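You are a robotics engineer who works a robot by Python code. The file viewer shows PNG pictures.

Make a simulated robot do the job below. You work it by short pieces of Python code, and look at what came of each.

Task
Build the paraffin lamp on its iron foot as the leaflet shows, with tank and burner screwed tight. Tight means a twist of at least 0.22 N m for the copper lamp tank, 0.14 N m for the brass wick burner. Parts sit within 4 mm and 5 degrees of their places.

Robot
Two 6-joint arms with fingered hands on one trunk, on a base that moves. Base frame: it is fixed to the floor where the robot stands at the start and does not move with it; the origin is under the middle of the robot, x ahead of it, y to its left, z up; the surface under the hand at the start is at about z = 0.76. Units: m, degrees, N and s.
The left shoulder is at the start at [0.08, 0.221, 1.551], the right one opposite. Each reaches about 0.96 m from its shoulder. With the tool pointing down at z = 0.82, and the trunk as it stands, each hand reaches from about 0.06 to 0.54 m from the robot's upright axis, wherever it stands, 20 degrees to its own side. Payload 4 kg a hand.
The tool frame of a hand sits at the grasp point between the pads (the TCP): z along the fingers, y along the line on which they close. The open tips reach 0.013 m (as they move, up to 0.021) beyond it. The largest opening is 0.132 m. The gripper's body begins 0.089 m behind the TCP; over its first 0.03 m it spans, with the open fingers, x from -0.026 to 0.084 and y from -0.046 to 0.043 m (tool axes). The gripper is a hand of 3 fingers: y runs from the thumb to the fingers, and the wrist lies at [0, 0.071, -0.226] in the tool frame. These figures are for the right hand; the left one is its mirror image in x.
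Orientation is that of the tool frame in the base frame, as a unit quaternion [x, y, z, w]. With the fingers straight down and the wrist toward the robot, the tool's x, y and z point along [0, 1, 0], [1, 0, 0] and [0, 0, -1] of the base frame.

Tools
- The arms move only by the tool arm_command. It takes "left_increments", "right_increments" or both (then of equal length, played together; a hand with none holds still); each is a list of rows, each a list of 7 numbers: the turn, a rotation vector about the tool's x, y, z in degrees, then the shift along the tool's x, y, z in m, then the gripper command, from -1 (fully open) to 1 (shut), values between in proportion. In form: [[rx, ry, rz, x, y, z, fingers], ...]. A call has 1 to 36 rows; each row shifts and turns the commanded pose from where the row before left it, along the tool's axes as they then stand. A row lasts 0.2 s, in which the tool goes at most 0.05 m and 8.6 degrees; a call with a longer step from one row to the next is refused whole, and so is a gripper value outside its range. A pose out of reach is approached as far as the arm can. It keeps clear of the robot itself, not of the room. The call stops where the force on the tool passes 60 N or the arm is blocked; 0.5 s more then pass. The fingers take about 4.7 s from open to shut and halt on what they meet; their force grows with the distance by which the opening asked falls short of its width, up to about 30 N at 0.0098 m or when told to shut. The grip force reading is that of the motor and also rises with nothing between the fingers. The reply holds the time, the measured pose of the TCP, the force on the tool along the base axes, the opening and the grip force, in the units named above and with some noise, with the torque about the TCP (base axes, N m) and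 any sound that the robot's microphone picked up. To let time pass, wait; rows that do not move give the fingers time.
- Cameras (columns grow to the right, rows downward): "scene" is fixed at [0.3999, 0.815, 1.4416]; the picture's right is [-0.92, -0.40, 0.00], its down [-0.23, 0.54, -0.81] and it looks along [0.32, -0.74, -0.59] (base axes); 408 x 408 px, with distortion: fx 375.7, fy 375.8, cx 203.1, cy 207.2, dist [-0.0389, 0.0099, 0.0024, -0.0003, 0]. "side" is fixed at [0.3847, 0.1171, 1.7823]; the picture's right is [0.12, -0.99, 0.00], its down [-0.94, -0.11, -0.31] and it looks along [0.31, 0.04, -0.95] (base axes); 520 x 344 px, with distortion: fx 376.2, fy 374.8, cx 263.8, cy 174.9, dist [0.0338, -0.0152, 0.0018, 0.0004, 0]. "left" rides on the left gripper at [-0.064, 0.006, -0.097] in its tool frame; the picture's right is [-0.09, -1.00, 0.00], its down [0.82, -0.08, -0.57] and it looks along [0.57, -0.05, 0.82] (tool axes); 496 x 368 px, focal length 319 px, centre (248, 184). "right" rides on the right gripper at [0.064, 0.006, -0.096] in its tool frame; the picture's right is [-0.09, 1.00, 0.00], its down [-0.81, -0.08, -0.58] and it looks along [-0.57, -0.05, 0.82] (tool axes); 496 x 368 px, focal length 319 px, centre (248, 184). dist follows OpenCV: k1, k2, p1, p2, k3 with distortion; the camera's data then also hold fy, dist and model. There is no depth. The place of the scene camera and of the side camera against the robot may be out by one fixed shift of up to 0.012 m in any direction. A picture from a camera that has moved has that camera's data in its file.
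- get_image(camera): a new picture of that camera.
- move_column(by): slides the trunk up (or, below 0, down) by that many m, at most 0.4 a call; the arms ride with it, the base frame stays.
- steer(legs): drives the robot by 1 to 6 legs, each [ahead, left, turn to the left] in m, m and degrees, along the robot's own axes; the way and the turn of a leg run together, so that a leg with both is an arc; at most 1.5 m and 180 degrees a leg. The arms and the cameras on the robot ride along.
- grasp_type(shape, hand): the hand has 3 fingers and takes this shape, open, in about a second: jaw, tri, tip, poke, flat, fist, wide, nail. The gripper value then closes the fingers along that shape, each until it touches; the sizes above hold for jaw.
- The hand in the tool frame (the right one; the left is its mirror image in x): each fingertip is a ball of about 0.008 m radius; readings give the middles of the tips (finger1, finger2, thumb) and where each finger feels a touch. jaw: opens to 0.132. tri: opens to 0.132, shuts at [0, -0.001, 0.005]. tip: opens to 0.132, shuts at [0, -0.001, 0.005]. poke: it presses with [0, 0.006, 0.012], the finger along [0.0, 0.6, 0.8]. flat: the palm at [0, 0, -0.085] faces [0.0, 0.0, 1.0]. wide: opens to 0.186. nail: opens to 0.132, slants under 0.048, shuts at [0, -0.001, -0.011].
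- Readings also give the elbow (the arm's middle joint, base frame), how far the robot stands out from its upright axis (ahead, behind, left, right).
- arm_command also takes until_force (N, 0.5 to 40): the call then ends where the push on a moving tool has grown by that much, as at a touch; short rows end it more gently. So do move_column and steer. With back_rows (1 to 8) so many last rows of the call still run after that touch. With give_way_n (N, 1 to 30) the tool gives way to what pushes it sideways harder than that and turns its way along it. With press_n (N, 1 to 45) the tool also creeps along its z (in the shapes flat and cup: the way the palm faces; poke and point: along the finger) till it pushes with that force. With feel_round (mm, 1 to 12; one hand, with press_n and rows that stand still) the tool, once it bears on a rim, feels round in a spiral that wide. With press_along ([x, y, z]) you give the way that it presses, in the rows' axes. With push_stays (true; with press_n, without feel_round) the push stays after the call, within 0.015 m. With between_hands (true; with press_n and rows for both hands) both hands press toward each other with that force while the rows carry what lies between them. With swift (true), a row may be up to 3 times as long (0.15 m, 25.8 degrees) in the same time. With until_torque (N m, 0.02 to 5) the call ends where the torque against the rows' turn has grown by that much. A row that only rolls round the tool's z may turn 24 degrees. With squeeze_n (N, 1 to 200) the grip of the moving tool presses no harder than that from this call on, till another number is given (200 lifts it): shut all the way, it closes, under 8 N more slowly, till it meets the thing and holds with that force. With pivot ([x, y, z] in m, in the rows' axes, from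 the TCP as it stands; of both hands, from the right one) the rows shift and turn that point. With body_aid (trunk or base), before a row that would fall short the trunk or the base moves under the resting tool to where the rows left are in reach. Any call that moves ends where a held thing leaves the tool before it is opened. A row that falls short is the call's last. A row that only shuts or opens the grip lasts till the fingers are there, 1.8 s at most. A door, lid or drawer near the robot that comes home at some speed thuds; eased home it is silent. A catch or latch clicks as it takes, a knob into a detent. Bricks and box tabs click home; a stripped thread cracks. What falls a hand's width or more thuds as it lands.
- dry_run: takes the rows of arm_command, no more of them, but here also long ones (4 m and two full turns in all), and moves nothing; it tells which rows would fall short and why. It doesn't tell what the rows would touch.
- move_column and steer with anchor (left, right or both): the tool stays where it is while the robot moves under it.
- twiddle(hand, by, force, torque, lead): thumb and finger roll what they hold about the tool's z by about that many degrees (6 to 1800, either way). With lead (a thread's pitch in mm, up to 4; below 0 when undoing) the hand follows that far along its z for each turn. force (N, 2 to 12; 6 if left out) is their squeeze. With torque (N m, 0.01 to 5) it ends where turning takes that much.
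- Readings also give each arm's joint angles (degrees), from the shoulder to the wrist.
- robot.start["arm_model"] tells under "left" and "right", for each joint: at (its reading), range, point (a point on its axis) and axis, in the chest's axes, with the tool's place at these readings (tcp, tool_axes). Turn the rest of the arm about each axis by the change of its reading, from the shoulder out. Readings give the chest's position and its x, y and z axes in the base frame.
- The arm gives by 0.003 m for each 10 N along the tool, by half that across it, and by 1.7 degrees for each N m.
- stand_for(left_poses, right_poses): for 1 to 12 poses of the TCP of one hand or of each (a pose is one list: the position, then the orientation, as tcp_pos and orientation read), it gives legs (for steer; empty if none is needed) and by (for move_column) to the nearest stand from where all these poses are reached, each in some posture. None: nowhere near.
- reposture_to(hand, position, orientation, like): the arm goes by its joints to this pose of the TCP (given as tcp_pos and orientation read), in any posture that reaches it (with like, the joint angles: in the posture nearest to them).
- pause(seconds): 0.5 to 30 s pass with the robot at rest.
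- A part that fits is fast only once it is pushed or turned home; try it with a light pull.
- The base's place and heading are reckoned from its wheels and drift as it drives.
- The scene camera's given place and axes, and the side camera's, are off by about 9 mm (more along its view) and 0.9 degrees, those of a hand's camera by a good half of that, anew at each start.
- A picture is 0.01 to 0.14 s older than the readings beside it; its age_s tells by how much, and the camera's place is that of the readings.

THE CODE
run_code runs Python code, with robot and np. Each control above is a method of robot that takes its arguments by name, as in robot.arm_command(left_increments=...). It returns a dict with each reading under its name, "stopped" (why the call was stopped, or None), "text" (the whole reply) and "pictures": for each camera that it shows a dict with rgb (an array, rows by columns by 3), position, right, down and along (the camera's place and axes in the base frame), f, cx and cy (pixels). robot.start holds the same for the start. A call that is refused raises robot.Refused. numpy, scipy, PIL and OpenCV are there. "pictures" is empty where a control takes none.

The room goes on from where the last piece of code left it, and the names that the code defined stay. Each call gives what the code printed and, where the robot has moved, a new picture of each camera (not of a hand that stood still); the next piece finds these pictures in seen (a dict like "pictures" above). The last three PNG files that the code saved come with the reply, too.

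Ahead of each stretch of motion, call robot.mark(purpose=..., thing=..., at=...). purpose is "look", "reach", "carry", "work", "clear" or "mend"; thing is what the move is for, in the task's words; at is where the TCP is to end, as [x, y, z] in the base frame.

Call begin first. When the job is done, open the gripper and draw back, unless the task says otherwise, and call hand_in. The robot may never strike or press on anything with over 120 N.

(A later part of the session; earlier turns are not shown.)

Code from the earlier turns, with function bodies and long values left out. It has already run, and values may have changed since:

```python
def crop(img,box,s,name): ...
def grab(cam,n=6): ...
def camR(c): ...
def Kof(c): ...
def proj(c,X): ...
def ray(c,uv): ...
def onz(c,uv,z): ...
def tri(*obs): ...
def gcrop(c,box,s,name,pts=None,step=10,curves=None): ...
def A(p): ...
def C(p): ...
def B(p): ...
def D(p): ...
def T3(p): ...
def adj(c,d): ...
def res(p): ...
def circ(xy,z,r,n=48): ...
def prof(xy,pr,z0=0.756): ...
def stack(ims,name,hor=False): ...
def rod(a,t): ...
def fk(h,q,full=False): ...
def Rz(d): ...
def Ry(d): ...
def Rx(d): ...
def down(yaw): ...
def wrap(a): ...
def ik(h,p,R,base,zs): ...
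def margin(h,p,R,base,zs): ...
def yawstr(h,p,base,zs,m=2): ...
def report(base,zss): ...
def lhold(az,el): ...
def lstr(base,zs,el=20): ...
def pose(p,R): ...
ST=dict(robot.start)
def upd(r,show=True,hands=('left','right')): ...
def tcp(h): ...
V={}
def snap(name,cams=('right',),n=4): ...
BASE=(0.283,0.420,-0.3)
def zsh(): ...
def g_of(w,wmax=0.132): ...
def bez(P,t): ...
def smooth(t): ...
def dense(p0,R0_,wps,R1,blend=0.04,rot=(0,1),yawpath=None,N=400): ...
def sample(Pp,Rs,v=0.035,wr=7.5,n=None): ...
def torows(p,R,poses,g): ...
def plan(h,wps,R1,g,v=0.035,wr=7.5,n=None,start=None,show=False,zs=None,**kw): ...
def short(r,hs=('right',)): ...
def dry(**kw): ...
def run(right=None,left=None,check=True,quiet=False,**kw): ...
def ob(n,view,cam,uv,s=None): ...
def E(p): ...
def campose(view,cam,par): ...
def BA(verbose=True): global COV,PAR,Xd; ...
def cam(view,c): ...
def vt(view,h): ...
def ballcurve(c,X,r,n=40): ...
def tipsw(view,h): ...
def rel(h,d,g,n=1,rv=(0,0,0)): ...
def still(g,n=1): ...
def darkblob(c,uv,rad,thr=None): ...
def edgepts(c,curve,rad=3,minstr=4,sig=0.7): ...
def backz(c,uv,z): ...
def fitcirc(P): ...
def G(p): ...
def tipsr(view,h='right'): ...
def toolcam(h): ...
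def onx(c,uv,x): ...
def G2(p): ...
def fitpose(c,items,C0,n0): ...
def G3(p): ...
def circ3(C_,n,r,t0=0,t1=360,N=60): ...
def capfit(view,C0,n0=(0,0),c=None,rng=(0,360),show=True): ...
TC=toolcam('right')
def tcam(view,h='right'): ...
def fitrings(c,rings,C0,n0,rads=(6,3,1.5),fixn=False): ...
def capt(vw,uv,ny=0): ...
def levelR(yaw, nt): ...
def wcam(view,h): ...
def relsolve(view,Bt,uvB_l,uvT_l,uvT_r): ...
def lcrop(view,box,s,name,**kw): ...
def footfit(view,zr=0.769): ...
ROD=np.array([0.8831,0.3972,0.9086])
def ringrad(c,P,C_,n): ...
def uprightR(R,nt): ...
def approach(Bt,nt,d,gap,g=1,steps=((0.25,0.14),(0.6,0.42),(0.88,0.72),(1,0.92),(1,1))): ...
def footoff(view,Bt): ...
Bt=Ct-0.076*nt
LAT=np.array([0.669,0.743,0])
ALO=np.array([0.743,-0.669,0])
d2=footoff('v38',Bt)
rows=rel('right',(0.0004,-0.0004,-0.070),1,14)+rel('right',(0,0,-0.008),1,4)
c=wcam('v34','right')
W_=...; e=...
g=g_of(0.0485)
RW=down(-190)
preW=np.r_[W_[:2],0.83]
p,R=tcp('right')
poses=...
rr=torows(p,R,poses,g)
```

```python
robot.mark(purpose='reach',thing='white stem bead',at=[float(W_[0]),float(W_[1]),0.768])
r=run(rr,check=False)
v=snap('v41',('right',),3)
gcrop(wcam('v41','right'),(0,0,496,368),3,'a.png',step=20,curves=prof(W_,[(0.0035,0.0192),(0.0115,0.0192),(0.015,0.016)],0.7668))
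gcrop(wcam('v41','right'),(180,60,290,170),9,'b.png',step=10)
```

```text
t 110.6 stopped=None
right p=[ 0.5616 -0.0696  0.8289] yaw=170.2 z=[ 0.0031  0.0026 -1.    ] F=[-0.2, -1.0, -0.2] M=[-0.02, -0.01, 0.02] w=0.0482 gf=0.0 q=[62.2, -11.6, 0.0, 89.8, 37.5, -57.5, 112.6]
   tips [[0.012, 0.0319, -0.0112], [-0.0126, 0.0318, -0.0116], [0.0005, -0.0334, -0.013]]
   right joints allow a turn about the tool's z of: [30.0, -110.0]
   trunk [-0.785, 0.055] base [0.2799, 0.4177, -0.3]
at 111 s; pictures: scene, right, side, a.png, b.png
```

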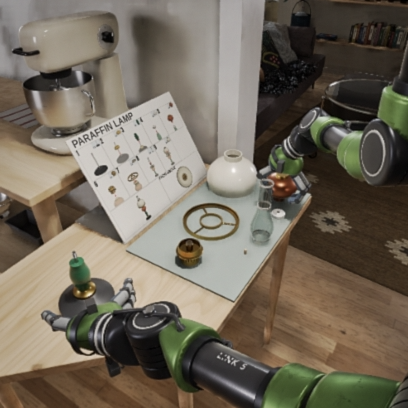

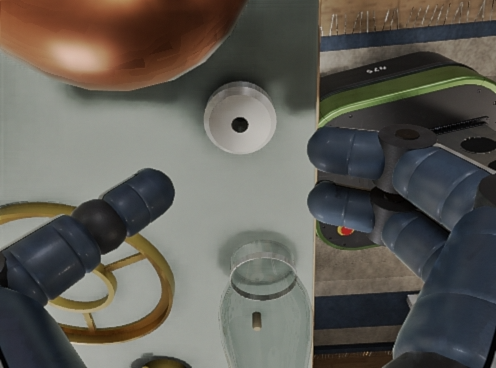

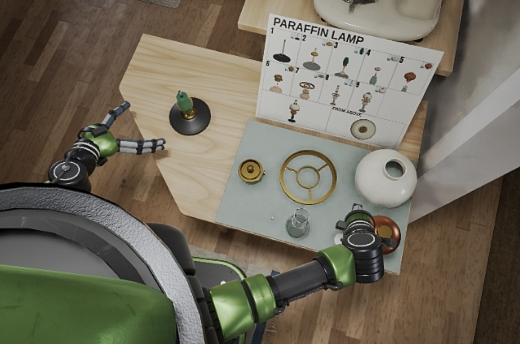

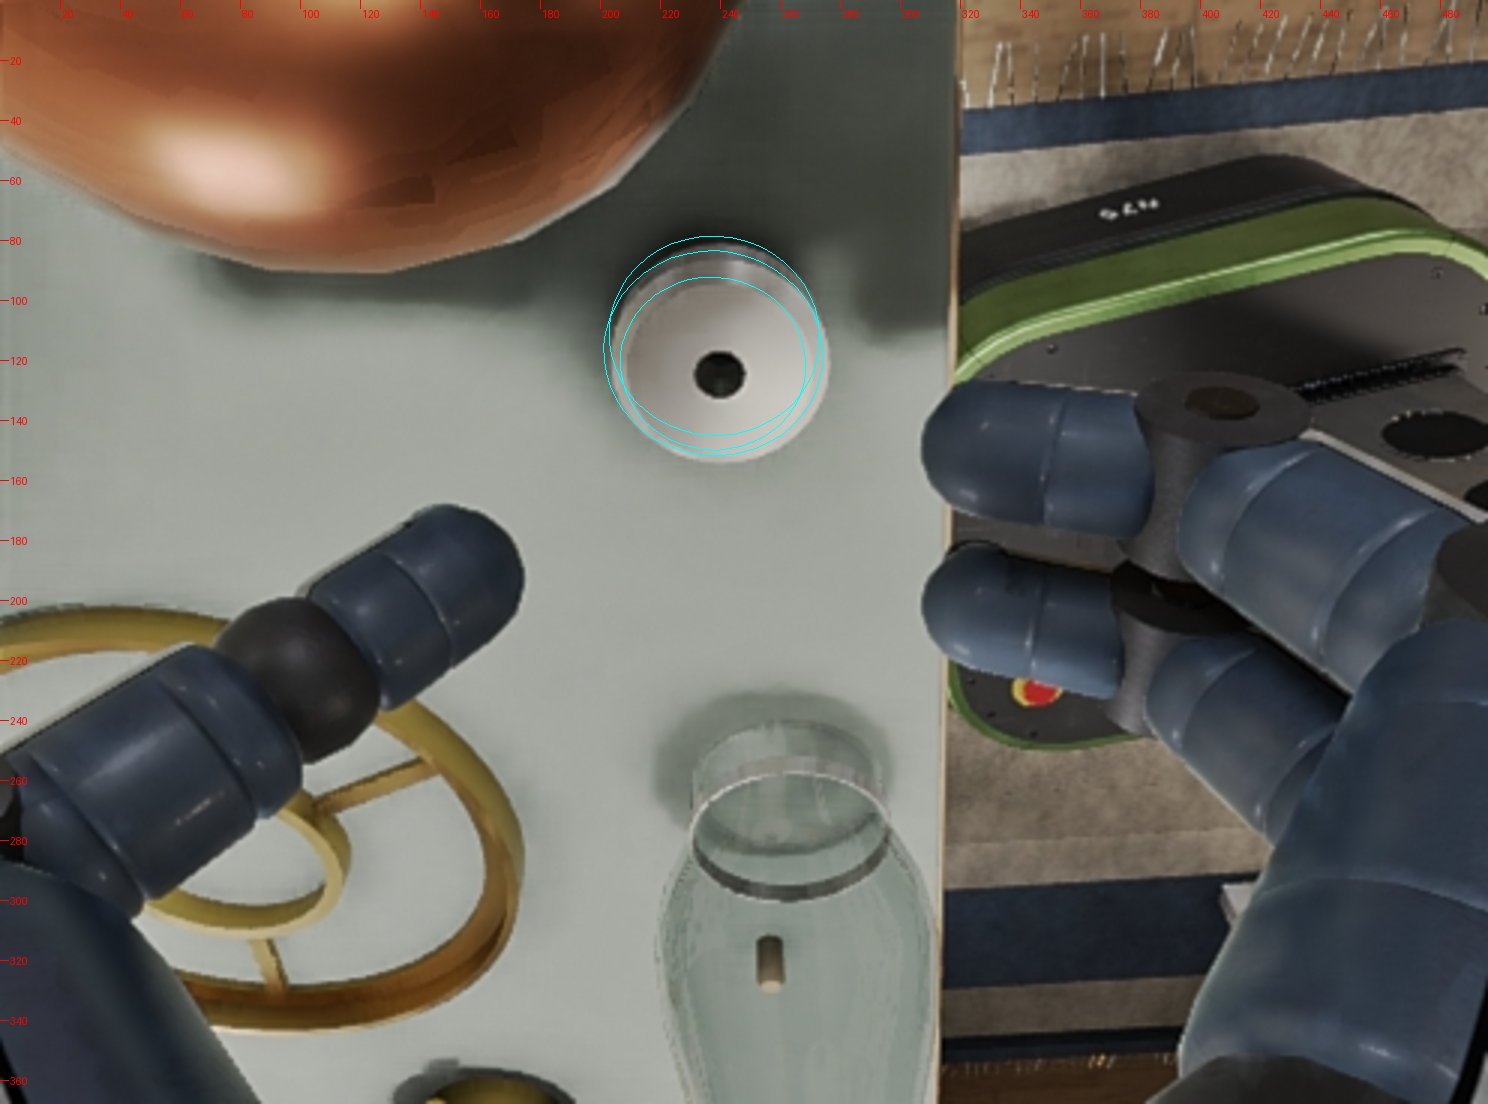

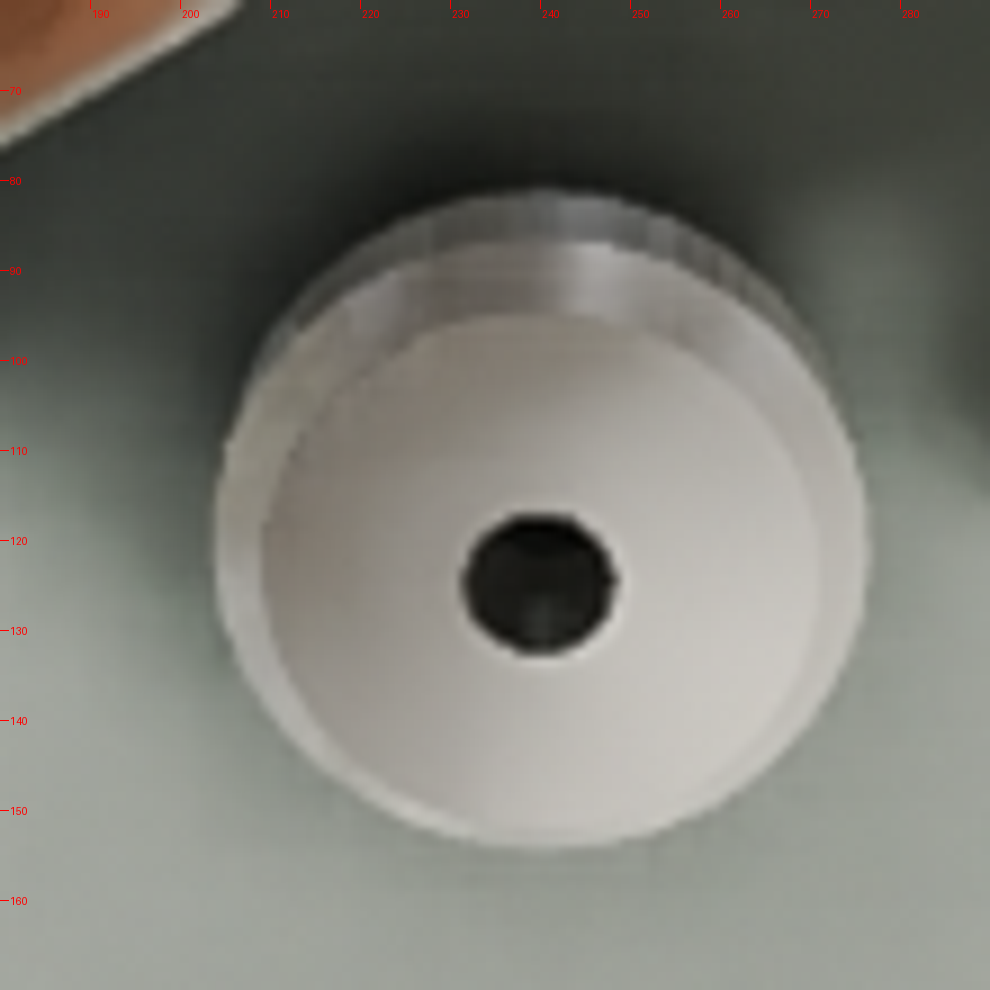

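```python
def G4(p): return (180+p[0]/9,60+p[1]/9)
c=wcam('v41','right')
Wt,e=tri((c,G4((539,584))),(wcam('v34','right'),(100+674/3,60+802/3)),(wcam('v32','right'),T3((952,985))),(wcam('v2','right'),T3((969,1069)))); print(Wt,e)
top=np.array([G4(p) for p in[(540,314),(261,560),(818,575),(370,372),(720,380),(330,745),(760,735)]])
rim=np.array([G4(p) for p in[(540,240),(214,550),(869,560),(540,850),(320,318),(750,305),(300,755),(780,755)]])
bot=np.array([G4(p) for p in[(540,189),(420,212),(660,212)]])
x,e=fitcirc(backz(c,top,Wt[2])); print('top',x,e)
for h in(0.001,0.002,0.003,0.004,0.005):
    print('rim',h,fitcirc(backz(c,rim,Wt[2]-h)))
for H in(0.010,0.012,0.014,0.016): print(H,np.hypot(*(backz(c,bot,Wt[2]-H)[:,:2]-x[:2]).T))
c2=wcam('v34','right'); W2=onz(c2,(100+674/3,60+802/3),Wt[2]); b2=np.array([(290+520/14,292+138/14),(290+300/14,292+200/14),(290+640/14,292+145/14)]); r2=np.array([(290+600/14,292+267/14),(290+350/14,292+322/14)])
for H in(0.010,0.012,0.014,0.016): print('v34',H,np.hypot(*(backz(c2,b2,Wt[2]-H)[:,:2]-W2[:2]).T))
for H in(0.002,0.003,0.004): print('v34 rim',H,np.hypot(*(backz(c2,r2,Wt[2]-H)[:,:2]-W2[:2]).T))
```

```text
[ 0.564  -0.0668  0.7819] [array([-2.1, -0. ]), array([-0.4, -0.8]), array([-0.9,  0.7]), array([0. , 0.1])]
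top [ 0.563  -0.0662  0.0161] 2.8306904129412475e-05
rim 0.001 (array([ 0.5626, -0.0672,  0.0189]), np.float64(4.727642523453743e-05))
rim 0.002 (array([ 0.5627, -0.0668,  0.0191]), np.float64(4.722903173426905e-05))
rim 0.003 (array([ 0.5628, -0.0663,  0.0192]), np.float64(4.7180448842337394e-05))
rim 0.004 (array([ 0.563 , -0.0659,  0.0193]), np.float64(4.713072938914743e-05))
rim 0.005 (array([ 0.5631, -0.0655,  0.0194]), np.float64(4.707991971718978e-05))
0.01 [0.0199 0.0198 0.0199]
0.012 [0.0193 0.0193 0.0193]
0.014 [0.0187 0.0187 0.0187]
0.016 [0.0181 0.0182 0.0182]
v34 0.01 [0.0204 0.0199 0.0201]
v34 0.012 [0.017  0.0161 0.0179]
v34 0.014 [0.0138 0.0124 0.0163]
v34 0.016 [0.0111 0.0088 0.0156]
v34 rim 0.002 [0.0206 0.0209]
v34 rim 0.003 [0.0188 0.0189]
v34 rim 0.004 [0.0171 0.0168]
at 111 s; pictures: none, as the robot has not moved
```

```python
g=g_of(0.0485)
Wc=np.array([0.563,-0.0662]); RW=down(-190)@Rx(1.0)
pW=np.r_[Wc,0.7725]-RW@np.array([0,0.0015,0])
rr=plan('right',[pW+[0,0,0.03],pW],RW,g,v=0.018,blend=0.01)
r=run(rr)
v=snap('v42',('right',),2)
WR=[(0,0.0161,(0,360)),(-0.0031,0.0192,(0,360)),(0,0.0044,(0,360))]
def whitet(vw,uv):
    uv,_=darkblob(V[vw]['right'],uv,17)
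    C_,n,e,k=fitrings(tcam(vw),WR,onx(TC,uv,0.0),[0,0,-1],rads=(4,2,1.5)); s=V[vw]['st']
    print(vw,uv,'top',np.round(C_*1000,1),'n',np.round(n,3),'e %.2f'%e,k)
    def rh(X): d=np.array(X)-(C_-0.0031*n); return (round(np.linalg.norm(np.cross(d,n))*1000,1),round(d@n*1000,1))
    print('    tips (r,dh)',[tuple(map(float,rh(t))) for t in s['right_fingertips']],' touch',[None if t is None else tuple(map(float,rh(t))) for t in s.get('right_touch',[])])
    return C_,n
Ct,nt=whitet('v42',proj(wcam('v42','right'),np.r_[Wc,0.7819])[0])
gcrop(tcam('v42'),(120,90,380,250),5,'a.png',step=20,curves=[circ3(Ct+dz*nt,nt,r_) for dz,r_,_ in WR])
```

```text
t 112.4 stopped=None
right p=[ 0.5674 -0.0632  0.7703] yaw=170.0 z=[ 0.01    0.0005 -1.    ] F=[0.0, 0.4, -0.3] M=[0.03, -0.01, -0.02] w=0.0482 gf=0.0 q=[61.3, -8.5, 0.0, 76.6, 42.8, -48.9, 104.7]
   tips [[0.012, 0.0319, -0.0112], [-0.0126, 0.0318, -0.0116], [0.0005, -0.0334, -0.013]]
   right joints allow a turn about the tool's z of: [30.0, -310.0]
   trunk [-0.785, 0.055] base [0.2799, 0.4177, -0.3]
v42 [244.6091 177.4714] top [  1.8   2.4 -10.2] n [ 0.003 -0.008 -1.   ] e 0.09 [51, 58, 60]
    tips (r,dh) [(31.2, 3.9), (32.7, 4.3), (35.8, 6.2)]  touch [(18.6, 4.1), (19.8, 3.1), (22.8, 5.7)]
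at 112 s; pictures: scene, right, side, a.png
```

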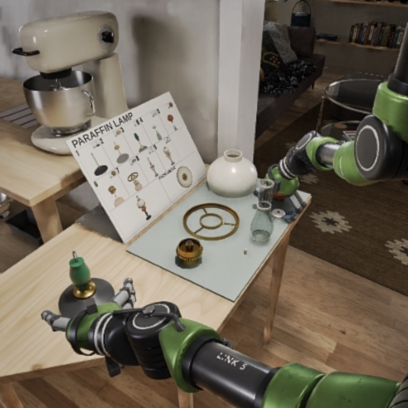

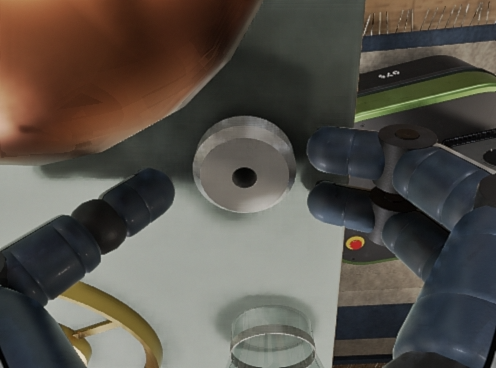

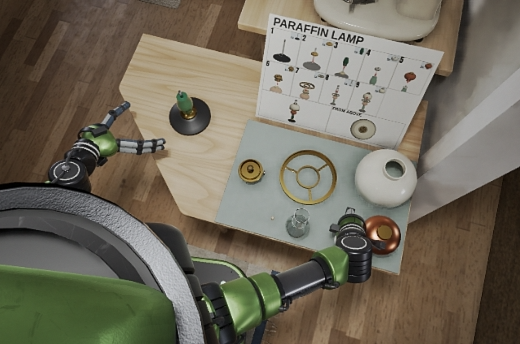

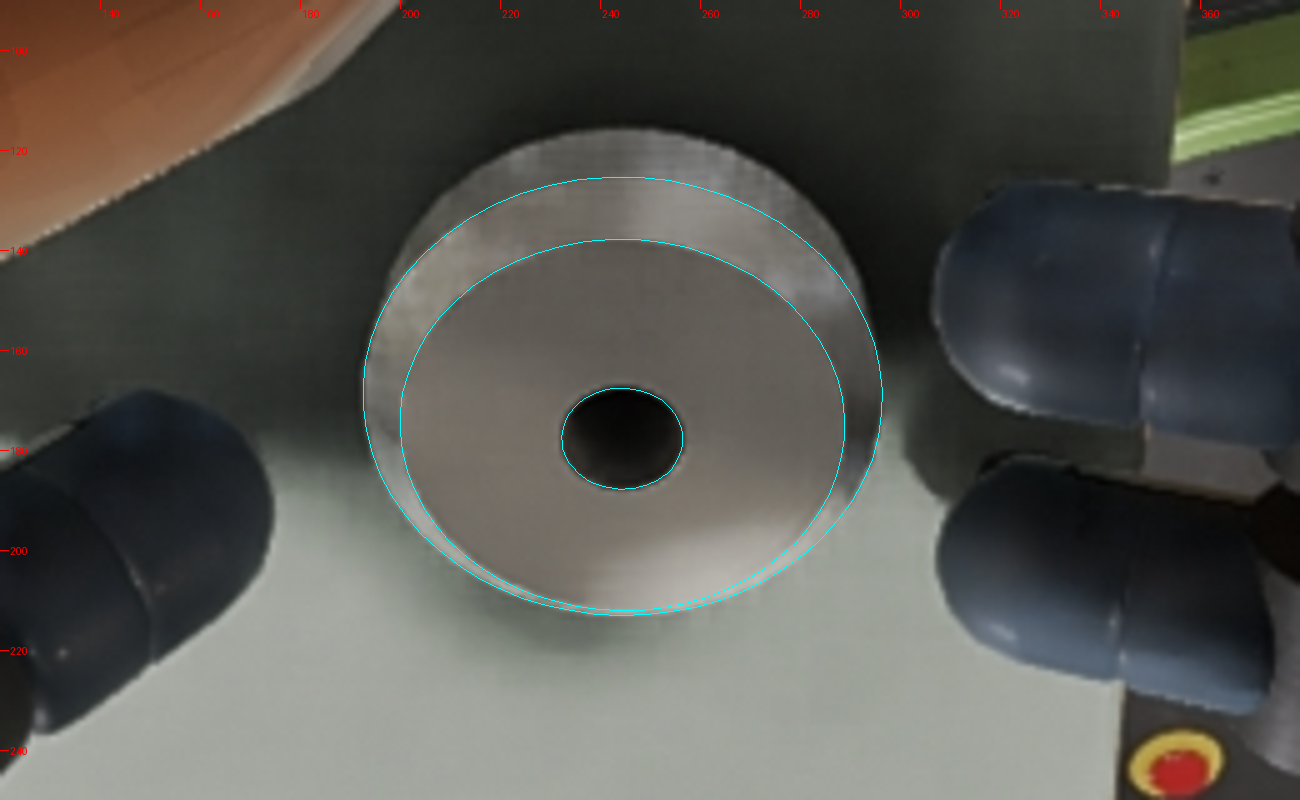

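```python
def upd(r,show=True):
    for k in('left_touch','right_touch'): ST.pop(k,None)
    for k,v in r.items():
        if k!='pictures': ST[k]=v
    if show: print(r['text'])
    return r
g=g_of(0.042)
r=run([[0.4,0,0,0.0017,0.0008,0.001,g]]+still(g,4),press_n=5,squeeze_n=4.5,check=False)
v=snap('v43',('right',),2)
Ct,nt=whitet('v43',(244,188))
gcrop(tcam('v43'),(120,90,380,250),5,'a.png',step=20)
```

```text
t 113.9 stopped=None
right p=[ 0.5667 -0.0655  0.7653] yaw=169.6 z=[ 0.0236 -0.0064 -0.9997] F=[-1.2, 0.0, 3.7] M=[0.04, 0.0, -0.02] w=0.042 gf=0.1 q=[61.9, -8.1, 0.0, 74.8, 44.6, -47.7, 102.8]
   tips [[0.0124, 0.0292, -0.0111], [-0.012, 0.0293, -0.0114], [-0.0002, -0.0304, -0.0125]]
   left_mean force: [0.18, 0.12, -0.08]
   right_mean force: [-0.09, 0.04, 1.14]
   right_touch: [[0.0112, 0.0253, -0.0025], [-0.0116, 0.0263, -0.0028], [-0.0007, -0.03, -0.001]]
   right joints allow a turn about the tool's z of: [30.0, -310.0]
   trunk [-0.785, 0.055] base [0.2799, 0.4177, -0.3]
v43 [244.2345 191.3685] top [ -0.1   2.1 -16.1] n [ 0.002 -0.023 -1.   ] e 0.09 [54, 54, 60]
    tips (r,dh) [(29.7, -2.5), (29.6, -2.2), (32.6, 0.3)]  touch [(25.5, -11.0), (26.5, -10.7), (32.5, -11.2)]
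at 114 s; pictures: scene, right, side, a.png
```

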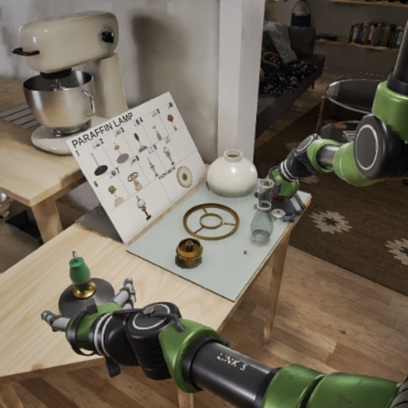

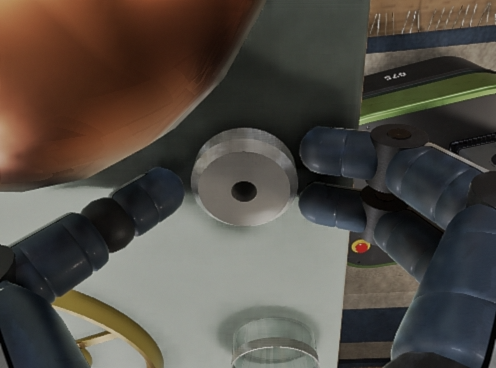

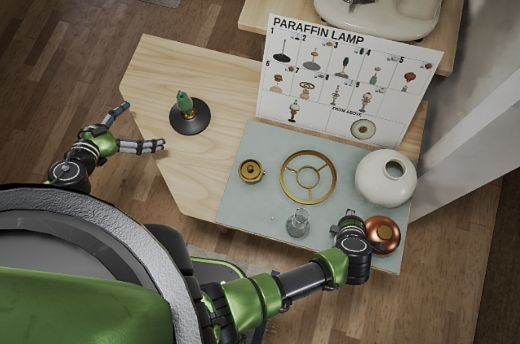

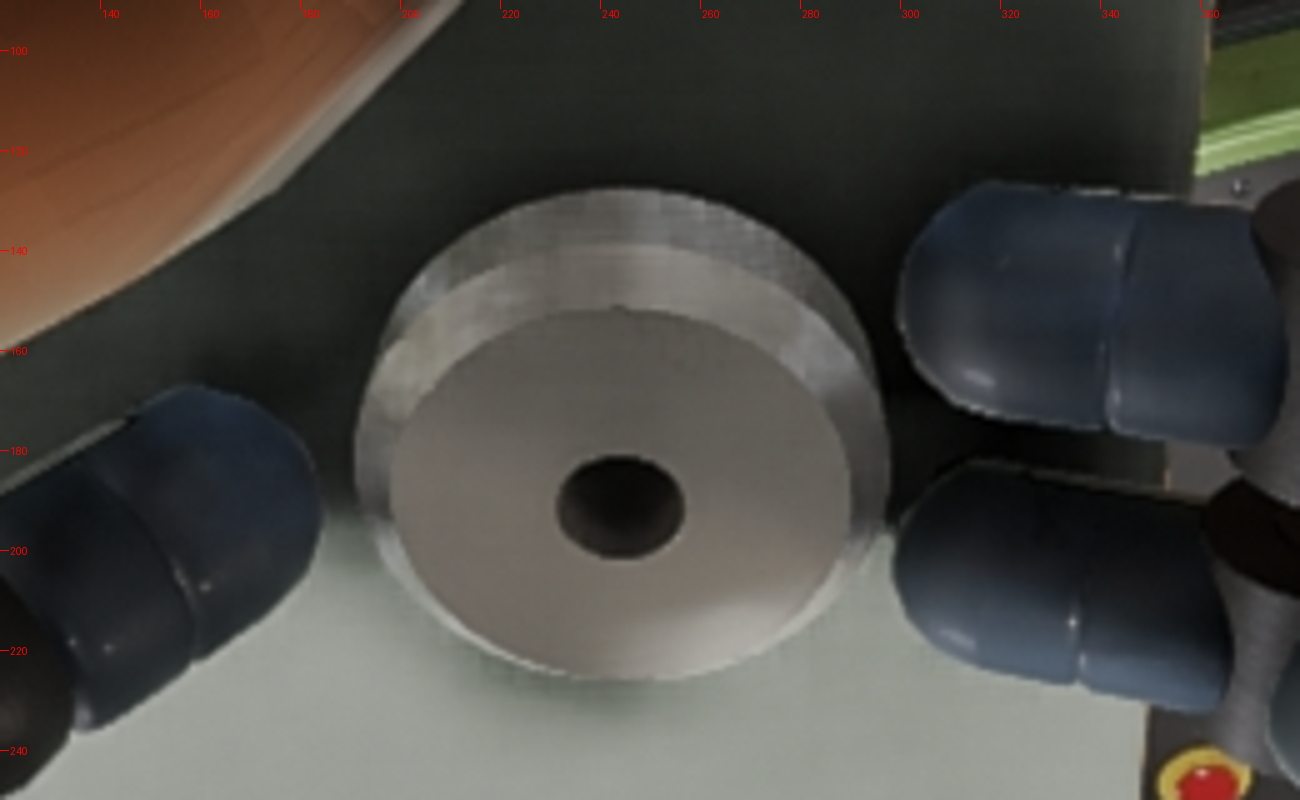

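```python
r=run(still(1,2),press_n=5,squeeze_n=4.5,check=False)
v=snap('v44',('right',),2); Ct,nt=whitet('v44',(244,191))
robot.mark(purpose='carry',thing='white stem bead',at=[0.883,0.397,0.879])
rows=sum([rel('right',(0,0,dz),1) for dz in(0.0015,0.002,0.004,0.006,0.008)],[])
r=run(rows,check=False)
v=snap('v45',('right',),2); Ct,nt=whitet('v45',(244,191))
```

```text
t 115.2 stopped=None
right p=[ 0.5674 -0.0658  0.7658] yaw=169.6 z=[ 0.0236 -0.0064 -0.9997] F=[1.3, 0.1, 3.8] M=[-0.01, -0.06, 0.0] w=0.0306 gf=4.2 q=[61.9, -8.0, 0.0, 74.7, 44.7, -47.6, 102.6]
   tips [[0.0123, 0.0228, -0.0107], [-0.0124, 0.0218, -0.0111], [-0.0002, -0.0239, -0.0126]]
   left_mean force: [-0.14, 0.06, 0.1]
   right_mean force: [1.65, 0.07, 3.71]
   right_touch: [[0.0095, 0.0173, -0.01], [-0.007, 0.0176, -0.0078], [-0.0008, -0.0201, -0.0062]]
   right joints allow a turn about the tool's z of: [30.0, -310.0]
   trunk [-0.785, 0.055] base [0.2799, 0.4177, -0.3]
v44 [241.3967 193.6763] top [ -0.5   1.1 -16.9] n [ 0.002 -0.024 -1.   ] e 0.08 [55, 41, 60]
    tips (r,dh) [(25.1, -3.6), (23.8, -3.2), (25.1, -0.5)]  touch [(18.9, -4.1), (17.6, -6.4), (21.4, -7.0)]
t 116.8 stopped=None
right p=[ 0.5647 -0.0659  0.7852] yaw=169.6 z=[ 0.0223 -0.0049 -0.9997] F=[0.1, -0.2, -1.0] M=[0.01, -0.04, -0.01] w=0.0299 gf=2.8 q=[62.1, -9.8, 0.0, 80.0, 42.4, -50.4, 105.9]
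   tips [[0.0123, 0.0228, -0.0107], [-0.0124, 0.0218, -0.0111], [-0.0001, -0.0243, -0.0119]]
   right_touch: [[0.0093, 0.017, -0.0112], [-0.007, 0.0153, -0.0107], [0.0009, -0.0182, -0.0117]]
   right joints allow a turn about the tool's z of: [40.0, -310.0]
   trunk [-0.785, 0.055] base [0.2799, 0.4177, -0.3]
v45 [241.727  193.0357] top [ -0.6   1.1 -16.3] n [-0.018 -0.03  -0.999] e 0.08 [53, 45, 60]
    tips (r,dh) [(25.0, -3.4), (23.7, -2.5), (25.5, -0.5)]  touch [(18.6, -2.6), (15.4, -2.8), (19.5, -0.9)]
at 117 s; pictures: scene, right, side
```

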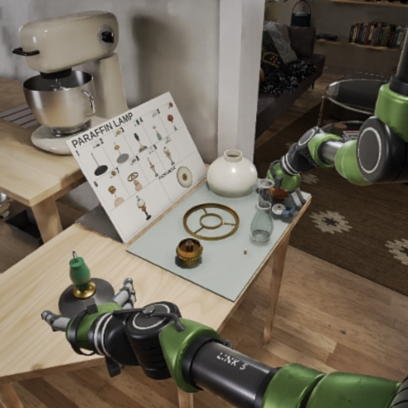

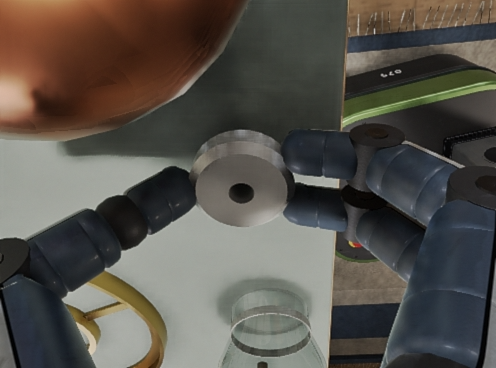

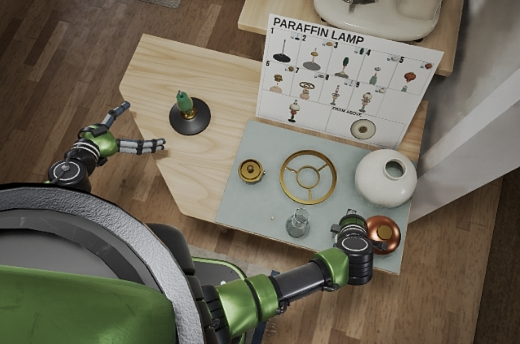

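```python
Bt=Ct-0.0142*nt; Rg=levelR(-125,nt); hov=ROD+[0,0,0.045]-Rg@Bt
p,R=tcp('right')
rr=plan('right',[p+[0.004,0.002,0.05],(0.71,-0.01,0.89),(0.85,0.31,0.955),hov],Rg,1,v=0.032,blend=0.06,rot=(0.12,0.9))
r=run(rr,squeeze_n=5)
v=snap('v46',('right','left'),3); Ct,nt=whitet('v46',(242,193)); Bt=Ct-0.0142*nt
d2=footoff('v46',Bt); print(tcp('right')[1]@nt)
gcrop(wcam('v46','right'),(140,0,360,240),4,'a.png',step=10,pts=[ROD])
lcrop('v46',(200,150,300,280),8,'b.png',step=10)
```

```text
t 121.9 stopped=None
right p=[0.8861 0.4009 0.9511] yaw=-124.8 z=[ 0.0019  0.0329 -0.9995] F=[1.2, 0.5, -0.6] M=[0.02, -0.01, -0.01] w=0.0293 gf=3.2 q=[-16.1, 19.2, 0.0, 74.0, 29.1, -62.5, 134.4]
   tips [[0.0123, 0.0228, -0.0107], [-0.0124, 0.0218, -0.0111], [-0.0001, -0.0243, -0.0119]]
   right_touch: [[0.0086, 0.0175, -0.0101], [-0.0066, 0.0172, -0.0082], [0.001, -0.0173, -0.0124]]
   right joints allow a turn about the tool's z of: [30.0, -120.0]
   trunk [-0.785, 0.055] base [0.2799, 0.4177, -0.3]
v46 [241.901  192.5386] top [ -0.6   1.4 -16.1] n [ 0.018 -0.003 -1.   ] e 0.09 [51, 45, 60]
    tips (r,dh) [(25.0, -2.1), (23.6, -2.1), (25.7, -1.0)]  touch [(18.6, -2.7), (16.9, -4.9), (18.7, -0.5)]
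(array([0.8845, 0.3966, 0.0618]), np.float64(2.995682949101519e-05), 75) offset mm [-0.4658 -3.397 ] along/lat 1.93 -2.84
[ 0.0147 -0.041   0.9991]
at 122 s; pictures: scene, right, side, a.png, b.png
```

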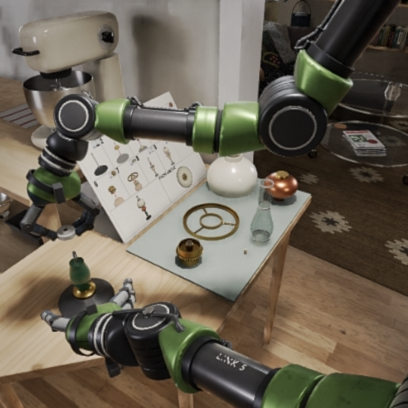

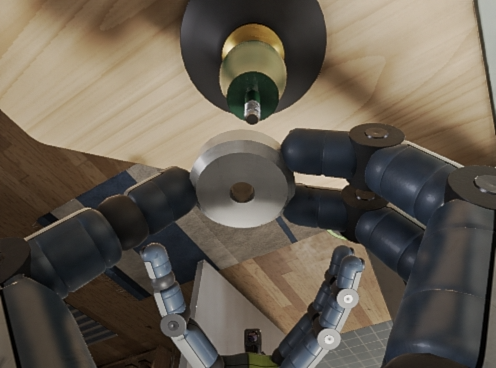

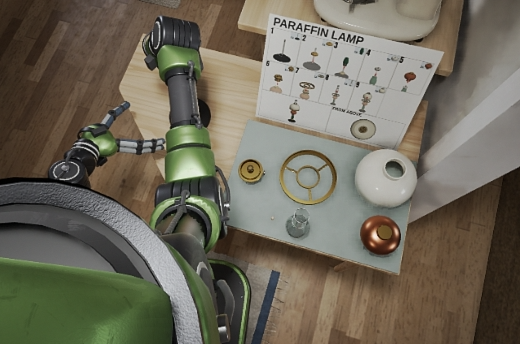

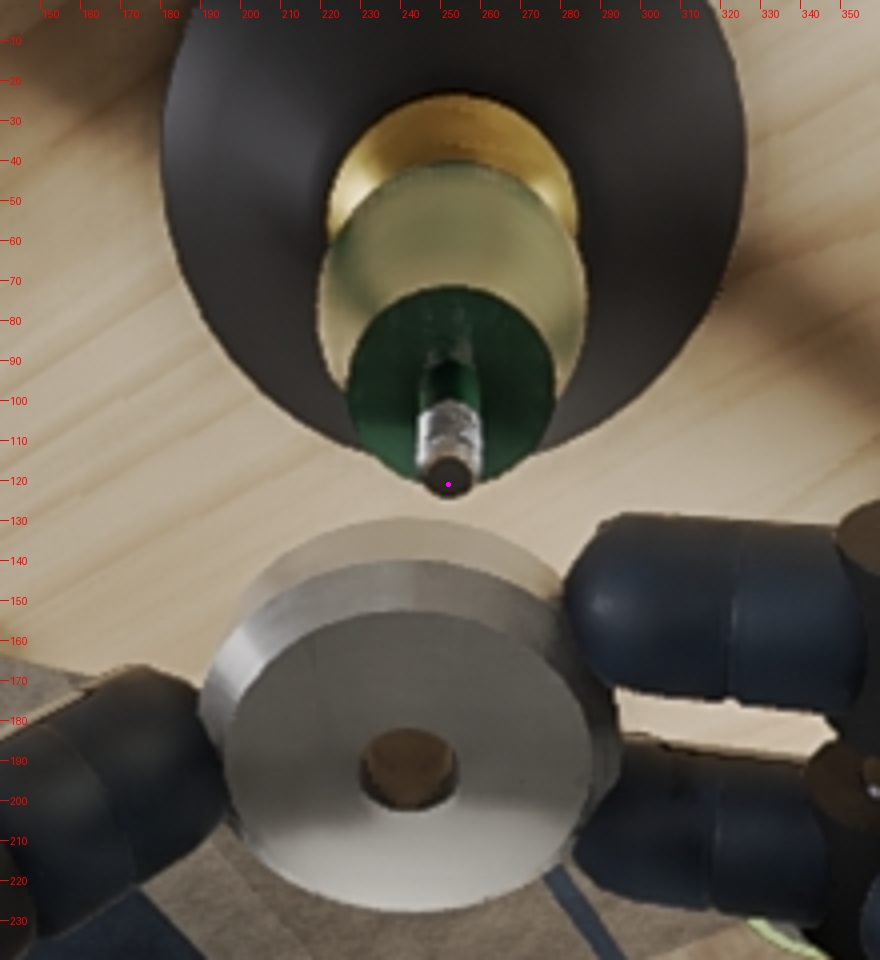

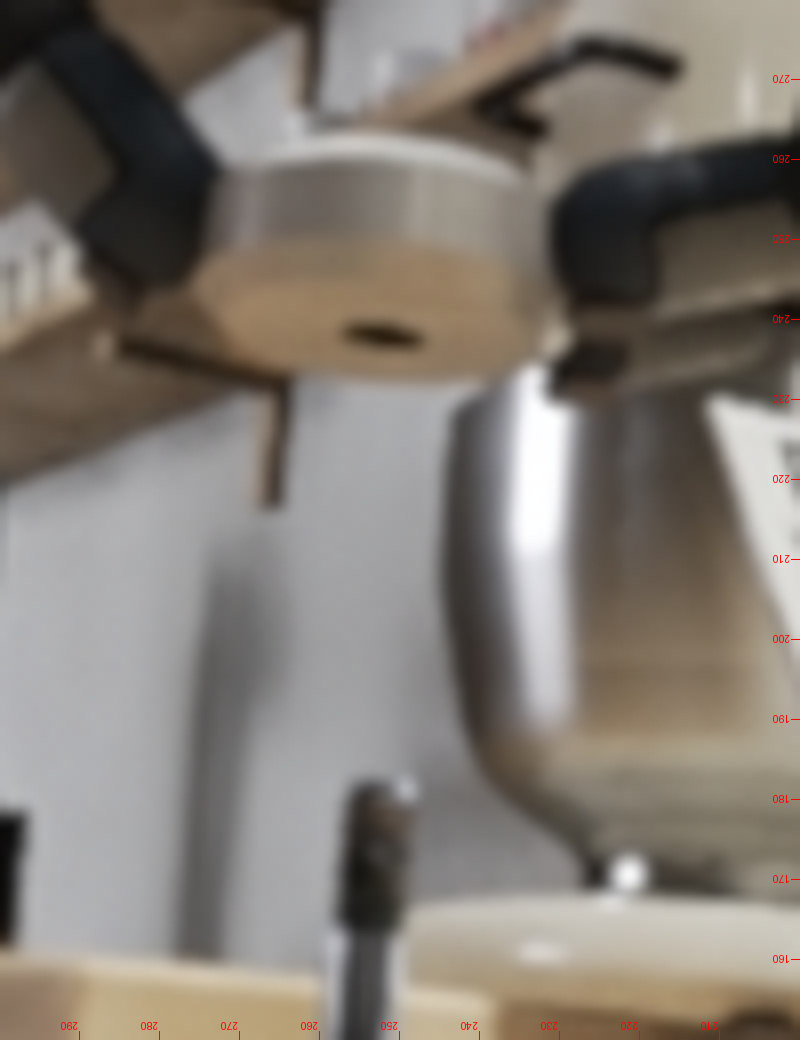

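```python
d,X=relsolve('v46',Bt,(300-383/8,280-335/8),(252.4,182.3),(140+449/4,477/4))
d[:2]=0.85*(d[:2]+d2)/2
r=run(approach(Bt,nt,d,0.004))
v=snap('v47',('right','left'),2); Ct,nt=whitet('v47',(242,193)); Bt=Ct-0.0142*nt
d2=footoff('v47',Bt); print(tcp('right')[1]@nt)
lcrop('v47',(215,150,295,215),12,'a.png',step=10)
if np.linalg.norm(d2)<0.0016:
    rows=rel('right',np.r_[0.7*d2,-0.001],1)+rel('right',(0,0,-0.006),1,3)+rel('right',(0,0,-0.02),1,5)+rel('right',(0,0,-0.006),1,3)
    r=run(rows,until_force=2.2,check=False)
    v=snap('v48',('right','left'),2)
    lcrop('v48',(200,110,310,215),8,'b.png',step=10)
```

```text
target [0.8838 0.3963 0.9088] offset mm [ -0.76  -3.87 -44.1 ] [array([0.2, 0. ]), array([ 0.3, -0. ])]
t 123.2 stopped=None
right p=[0.8844 0.3971 0.9108] yaw=-124.9 z=[ 0.0141 -0.0086 -0.9999] F=[0.4, 0.0, 0.6] M=[-0.02, -0.01, -0.03] w=0.0293 gf=3.6 q=[-16.7, 19.7, 0.0, 66.7, 28.5, -56.2, 131.1]
   tips [[0.0123, 0.0228, -0.0107], [-0.0124, 0.0218, -0.0111], [-0.0001, -0.0243, -0.0119]]
   right_touch: [[0.0096, 0.0161, -0.0098], [-0.0064, 0.0171, -0.0086], [0.0006, -0.017, -0.0126]]
   right joints allow a turn about the tool's z of: [30.0, -90.0]
   trunk [-0.785, 0.055] base [0.2799, 0.4177, -0.3]
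v47 [242.3809 192.9218] top [ -0.6   1.4 -16.1] n [ 0.017 -0.006 -1.   ] e 0.09 [55, 43, 60]
    tips (r,dh) [(25.0, -2.2), (23.5, -2.2), (25.7, -0.9)]  touch [(17.9, -3.1), (16.7, -4.6), (18.4, -0.3)]
(array([0.8831, 0.3962, 0.062 ]), np.float64(3.623115121171791e-05), 72) offset mm [ 0.1475 -0.2093] along/lat 0.25 -0.06
[0.0034 0.0033 1.    ]
t 125.2 stopped=stopped in row 7 (right hand): the force on the tool changed by as much as was asked; the commanded pose now lies on the row's line, as far along as the tool got
right p=[0.8844 0.3972 0.9008] yaw=-124.9 z=[ 0.0141 -0.0086 -0.9999] F=[0.8, 1.6, -1.8] M=[0.02, 0.0, 0.02] w=0.029 gf=3.7 q=[-16.6, 20.0, 0.0, 64.5, 29.2, -54.5, 130.0]
   tips [[0.0123, 0.0228, -0.0107], [-0.0118, 0.021, -0.0107], [-0.0001, -0.0243, -0.0119]]
   right_touch: [[0.0089, 0.0164, -0.0106], [-0.007, 0.0151, -0.0101], [0.0018, -0.0161, -0.0111]]
   right joints allow a turn about the tool's z of: [30.0, -80.0]
   stopped in row 7 (right hand): the force on the tool changed by as much as was asked; the commanded pose now lies on the row's line, as far along as the tool got
   trunk [-0.785, 0.055] base [0.2799, 0.4177, -0.3]
at 125 s; pictures: scene, right, side, a.png, b.png
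```

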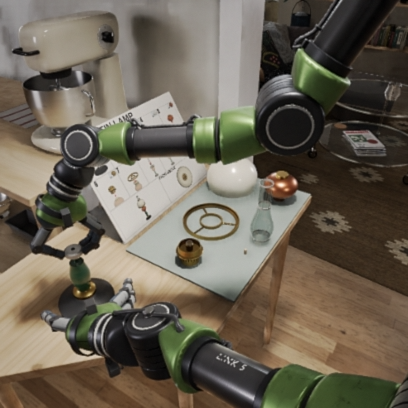

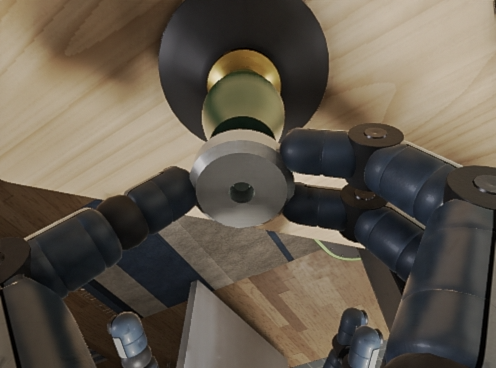

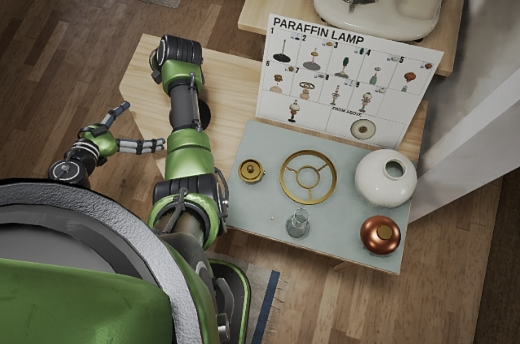

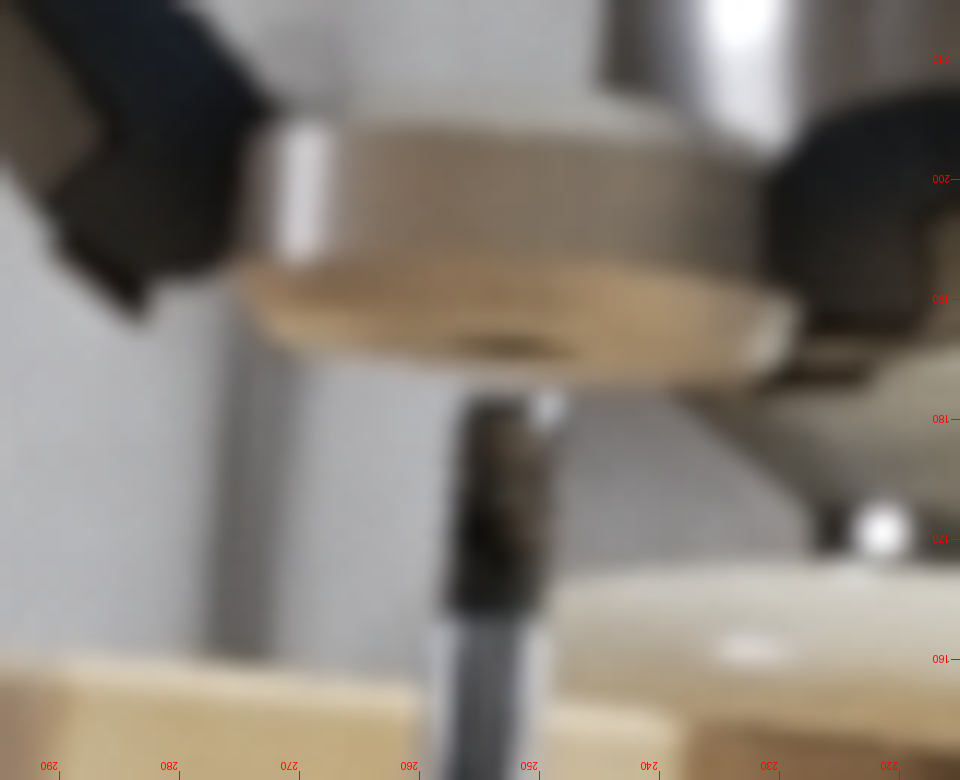

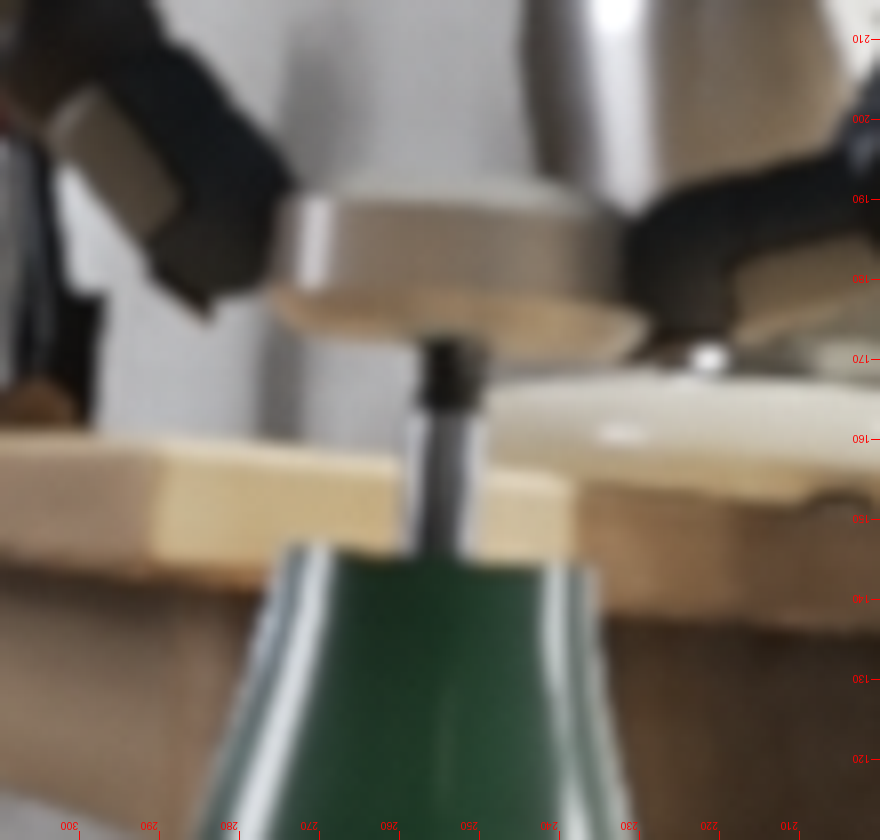

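```python
import inspect
print(tcp('right'), tcp('left'))
print(ST.keys())
```

```text
(array([0.8844, 0.3972, 0.9008]), array([[ 0.8199, -0.5723,  0.0141],
       [-0.5723, -0.82  , -0.0086],
       [ 0.0165, -0.001 , -0.9999]])) (array([0.7852, 0.4791, 0.8917]), array([[ 0.3471, -0.6683,  0.6579],
       [-0.3137, -0.7439, -0.5901],
       [ 0.8838, -0.0015, -0.4679]]))
dict_keys(['stopped', 'text', 'clock', 'left_tcp_pos', 'left_orientation', 'left_ft_force', 'left_moment', 'left_width', 'left_grip_force', 'left_shape', 'left_fingertips', 'left_joint angles', 'left_elbow', 'right_tcp_pos', 'right_orientation', 'right_ft_force', 'right_moment', 'right_width', 'right_grip_force', 'right_shape', 'right_fingertips', 'right_joint angles', 'right_elbow', 'trunk travel left (down, up)', 'robot x, y, heading', 'stands out', 'chest position', 'chest axes', 'pictures', 'arm_model', "left joints allow a turn about the tool's z of", "right joints allow a turn about the tool's z of", 'a touch in row 4; it went on from row 12', 'left_mean force', 'right_mean force', 'stopped in row 3 (right hand)', 'stopped in row 7 (right hand)', 'stopped in row 8 (right hand)', 'right_touch'])
at 125 s; pictures: none, as the robot has not moved
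```

```python
robot.mark(purpose="carry",thing="white bead",at=[0.884,0.397,0.880])
r=run(rel('right',(0.0002,0.0003,-0.0225),1,n=6),until_force=3.5)
print(r.get('right_touch'))
snap('v49',('right','left'))
lcrop('v49',(200,120,310,250),6,'a.png')
```

```text
t 126.6 stopped=stopped in row 4 (right hand): the force on the tool changed by as much as was asked; the commanded pose now lies on the row's line, as far along as the tool got
right p=[0.8845 0.3983 0.8926] yaw=-124.9 z=[ 0.0147 -0.0067 -0.9999] F=[-0.7, 0.1, -0.2] M=[-0.01, -0.02, 0.02] w=0.0289 gf=3.9 q=[-16.6, 20.3, 0.0, 62.7, 29.7, -53.2, 129.1]
   tips [[0.0123, 0.0228, -0.0107], [-0.0118, 0.021, -0.0107], [-0.0001, -0.0243, -0.0119]]
   right_touch: [[0.009, 0.0172, -0.0109], [-0.0065, 0.018, -0.0084], [0.0007, -0.0172, -0.0119]]
   right joints allow a turn about the tool's z of: [30.0, -80.0]
   stopped in row 4 (right hand): the force on the tool changed by as much as was asked; the commanded pose now lies on the row's line, as far along as the tool got
   trunk [-0.785, 0.055] base [0.2799, 0.4177, -0.3]
[[0.009, 0.0172, -0.0109], [-0.0065, 0.018, -0.0084], [0.0007, -0.0172, -0.0119]]
at 127 s; pictures: scene, right, side, a.png
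```

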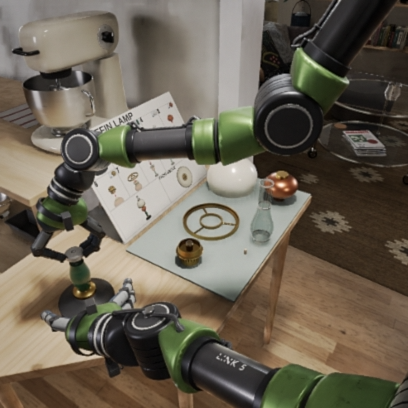

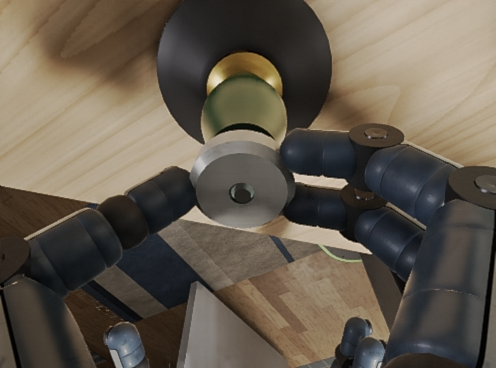

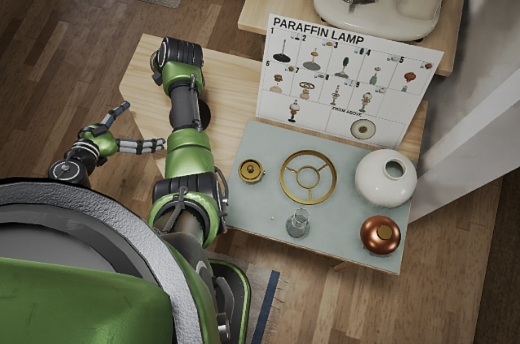

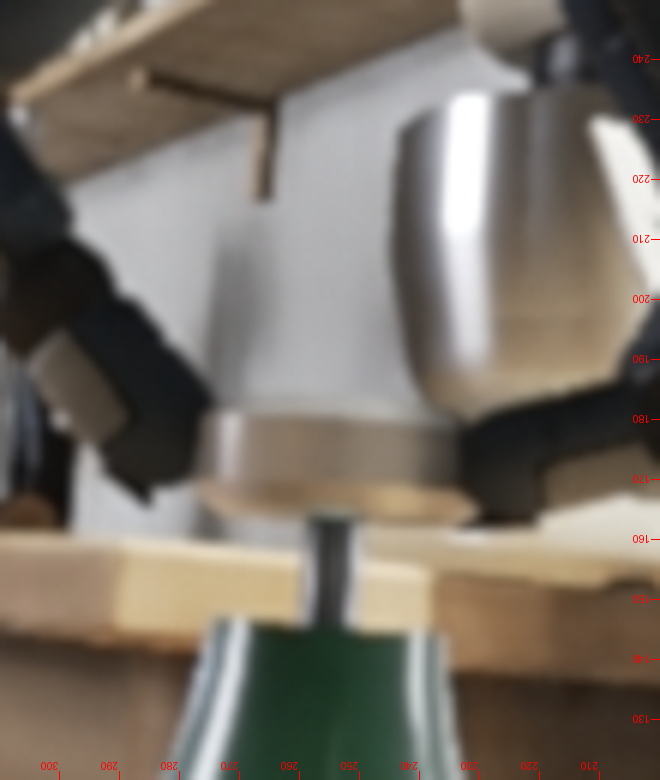

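```python
r=run(rel('right',(0.0,-0.0002,-0.0135),1,n=4))
snap('v50',('right','left'))
lcrop('v50',(200,120,310,210),6,'a.png')
```

```text
t 127.7 stopped=None
right p=[0.8855 0.3968 0.881 ] yaw=-124.9 z=[ 0.0141 -0.0086 -0.9999] F=[-1.9, 2.5, 0.8] M=[-0.04, -0.01, -0.02] w=0.0295 gf=5.3 q=[-16.5, 20.9, 0.0, 59.7, 30.6, -51.3, 127.6]
   tips [[0.0121, 0.0223, -0.011], [-0.0119, 0.0213, -0.0113], [-0.0001, -0.0243, -0.0119]]
   right_touch: [[0.009, 0.016, -0.0103], [-0.0081, 0.016, -0.0096], [0.0013, -0.0168, -0.0124]]
   right joints allow a turn about the tool's z of: [30.0, -70.0]
   trunk [-0.785, 0.055] base [0.2799, 0.4178, -0.3]
at 128 s; pictures: scene, right, side, a.png
```

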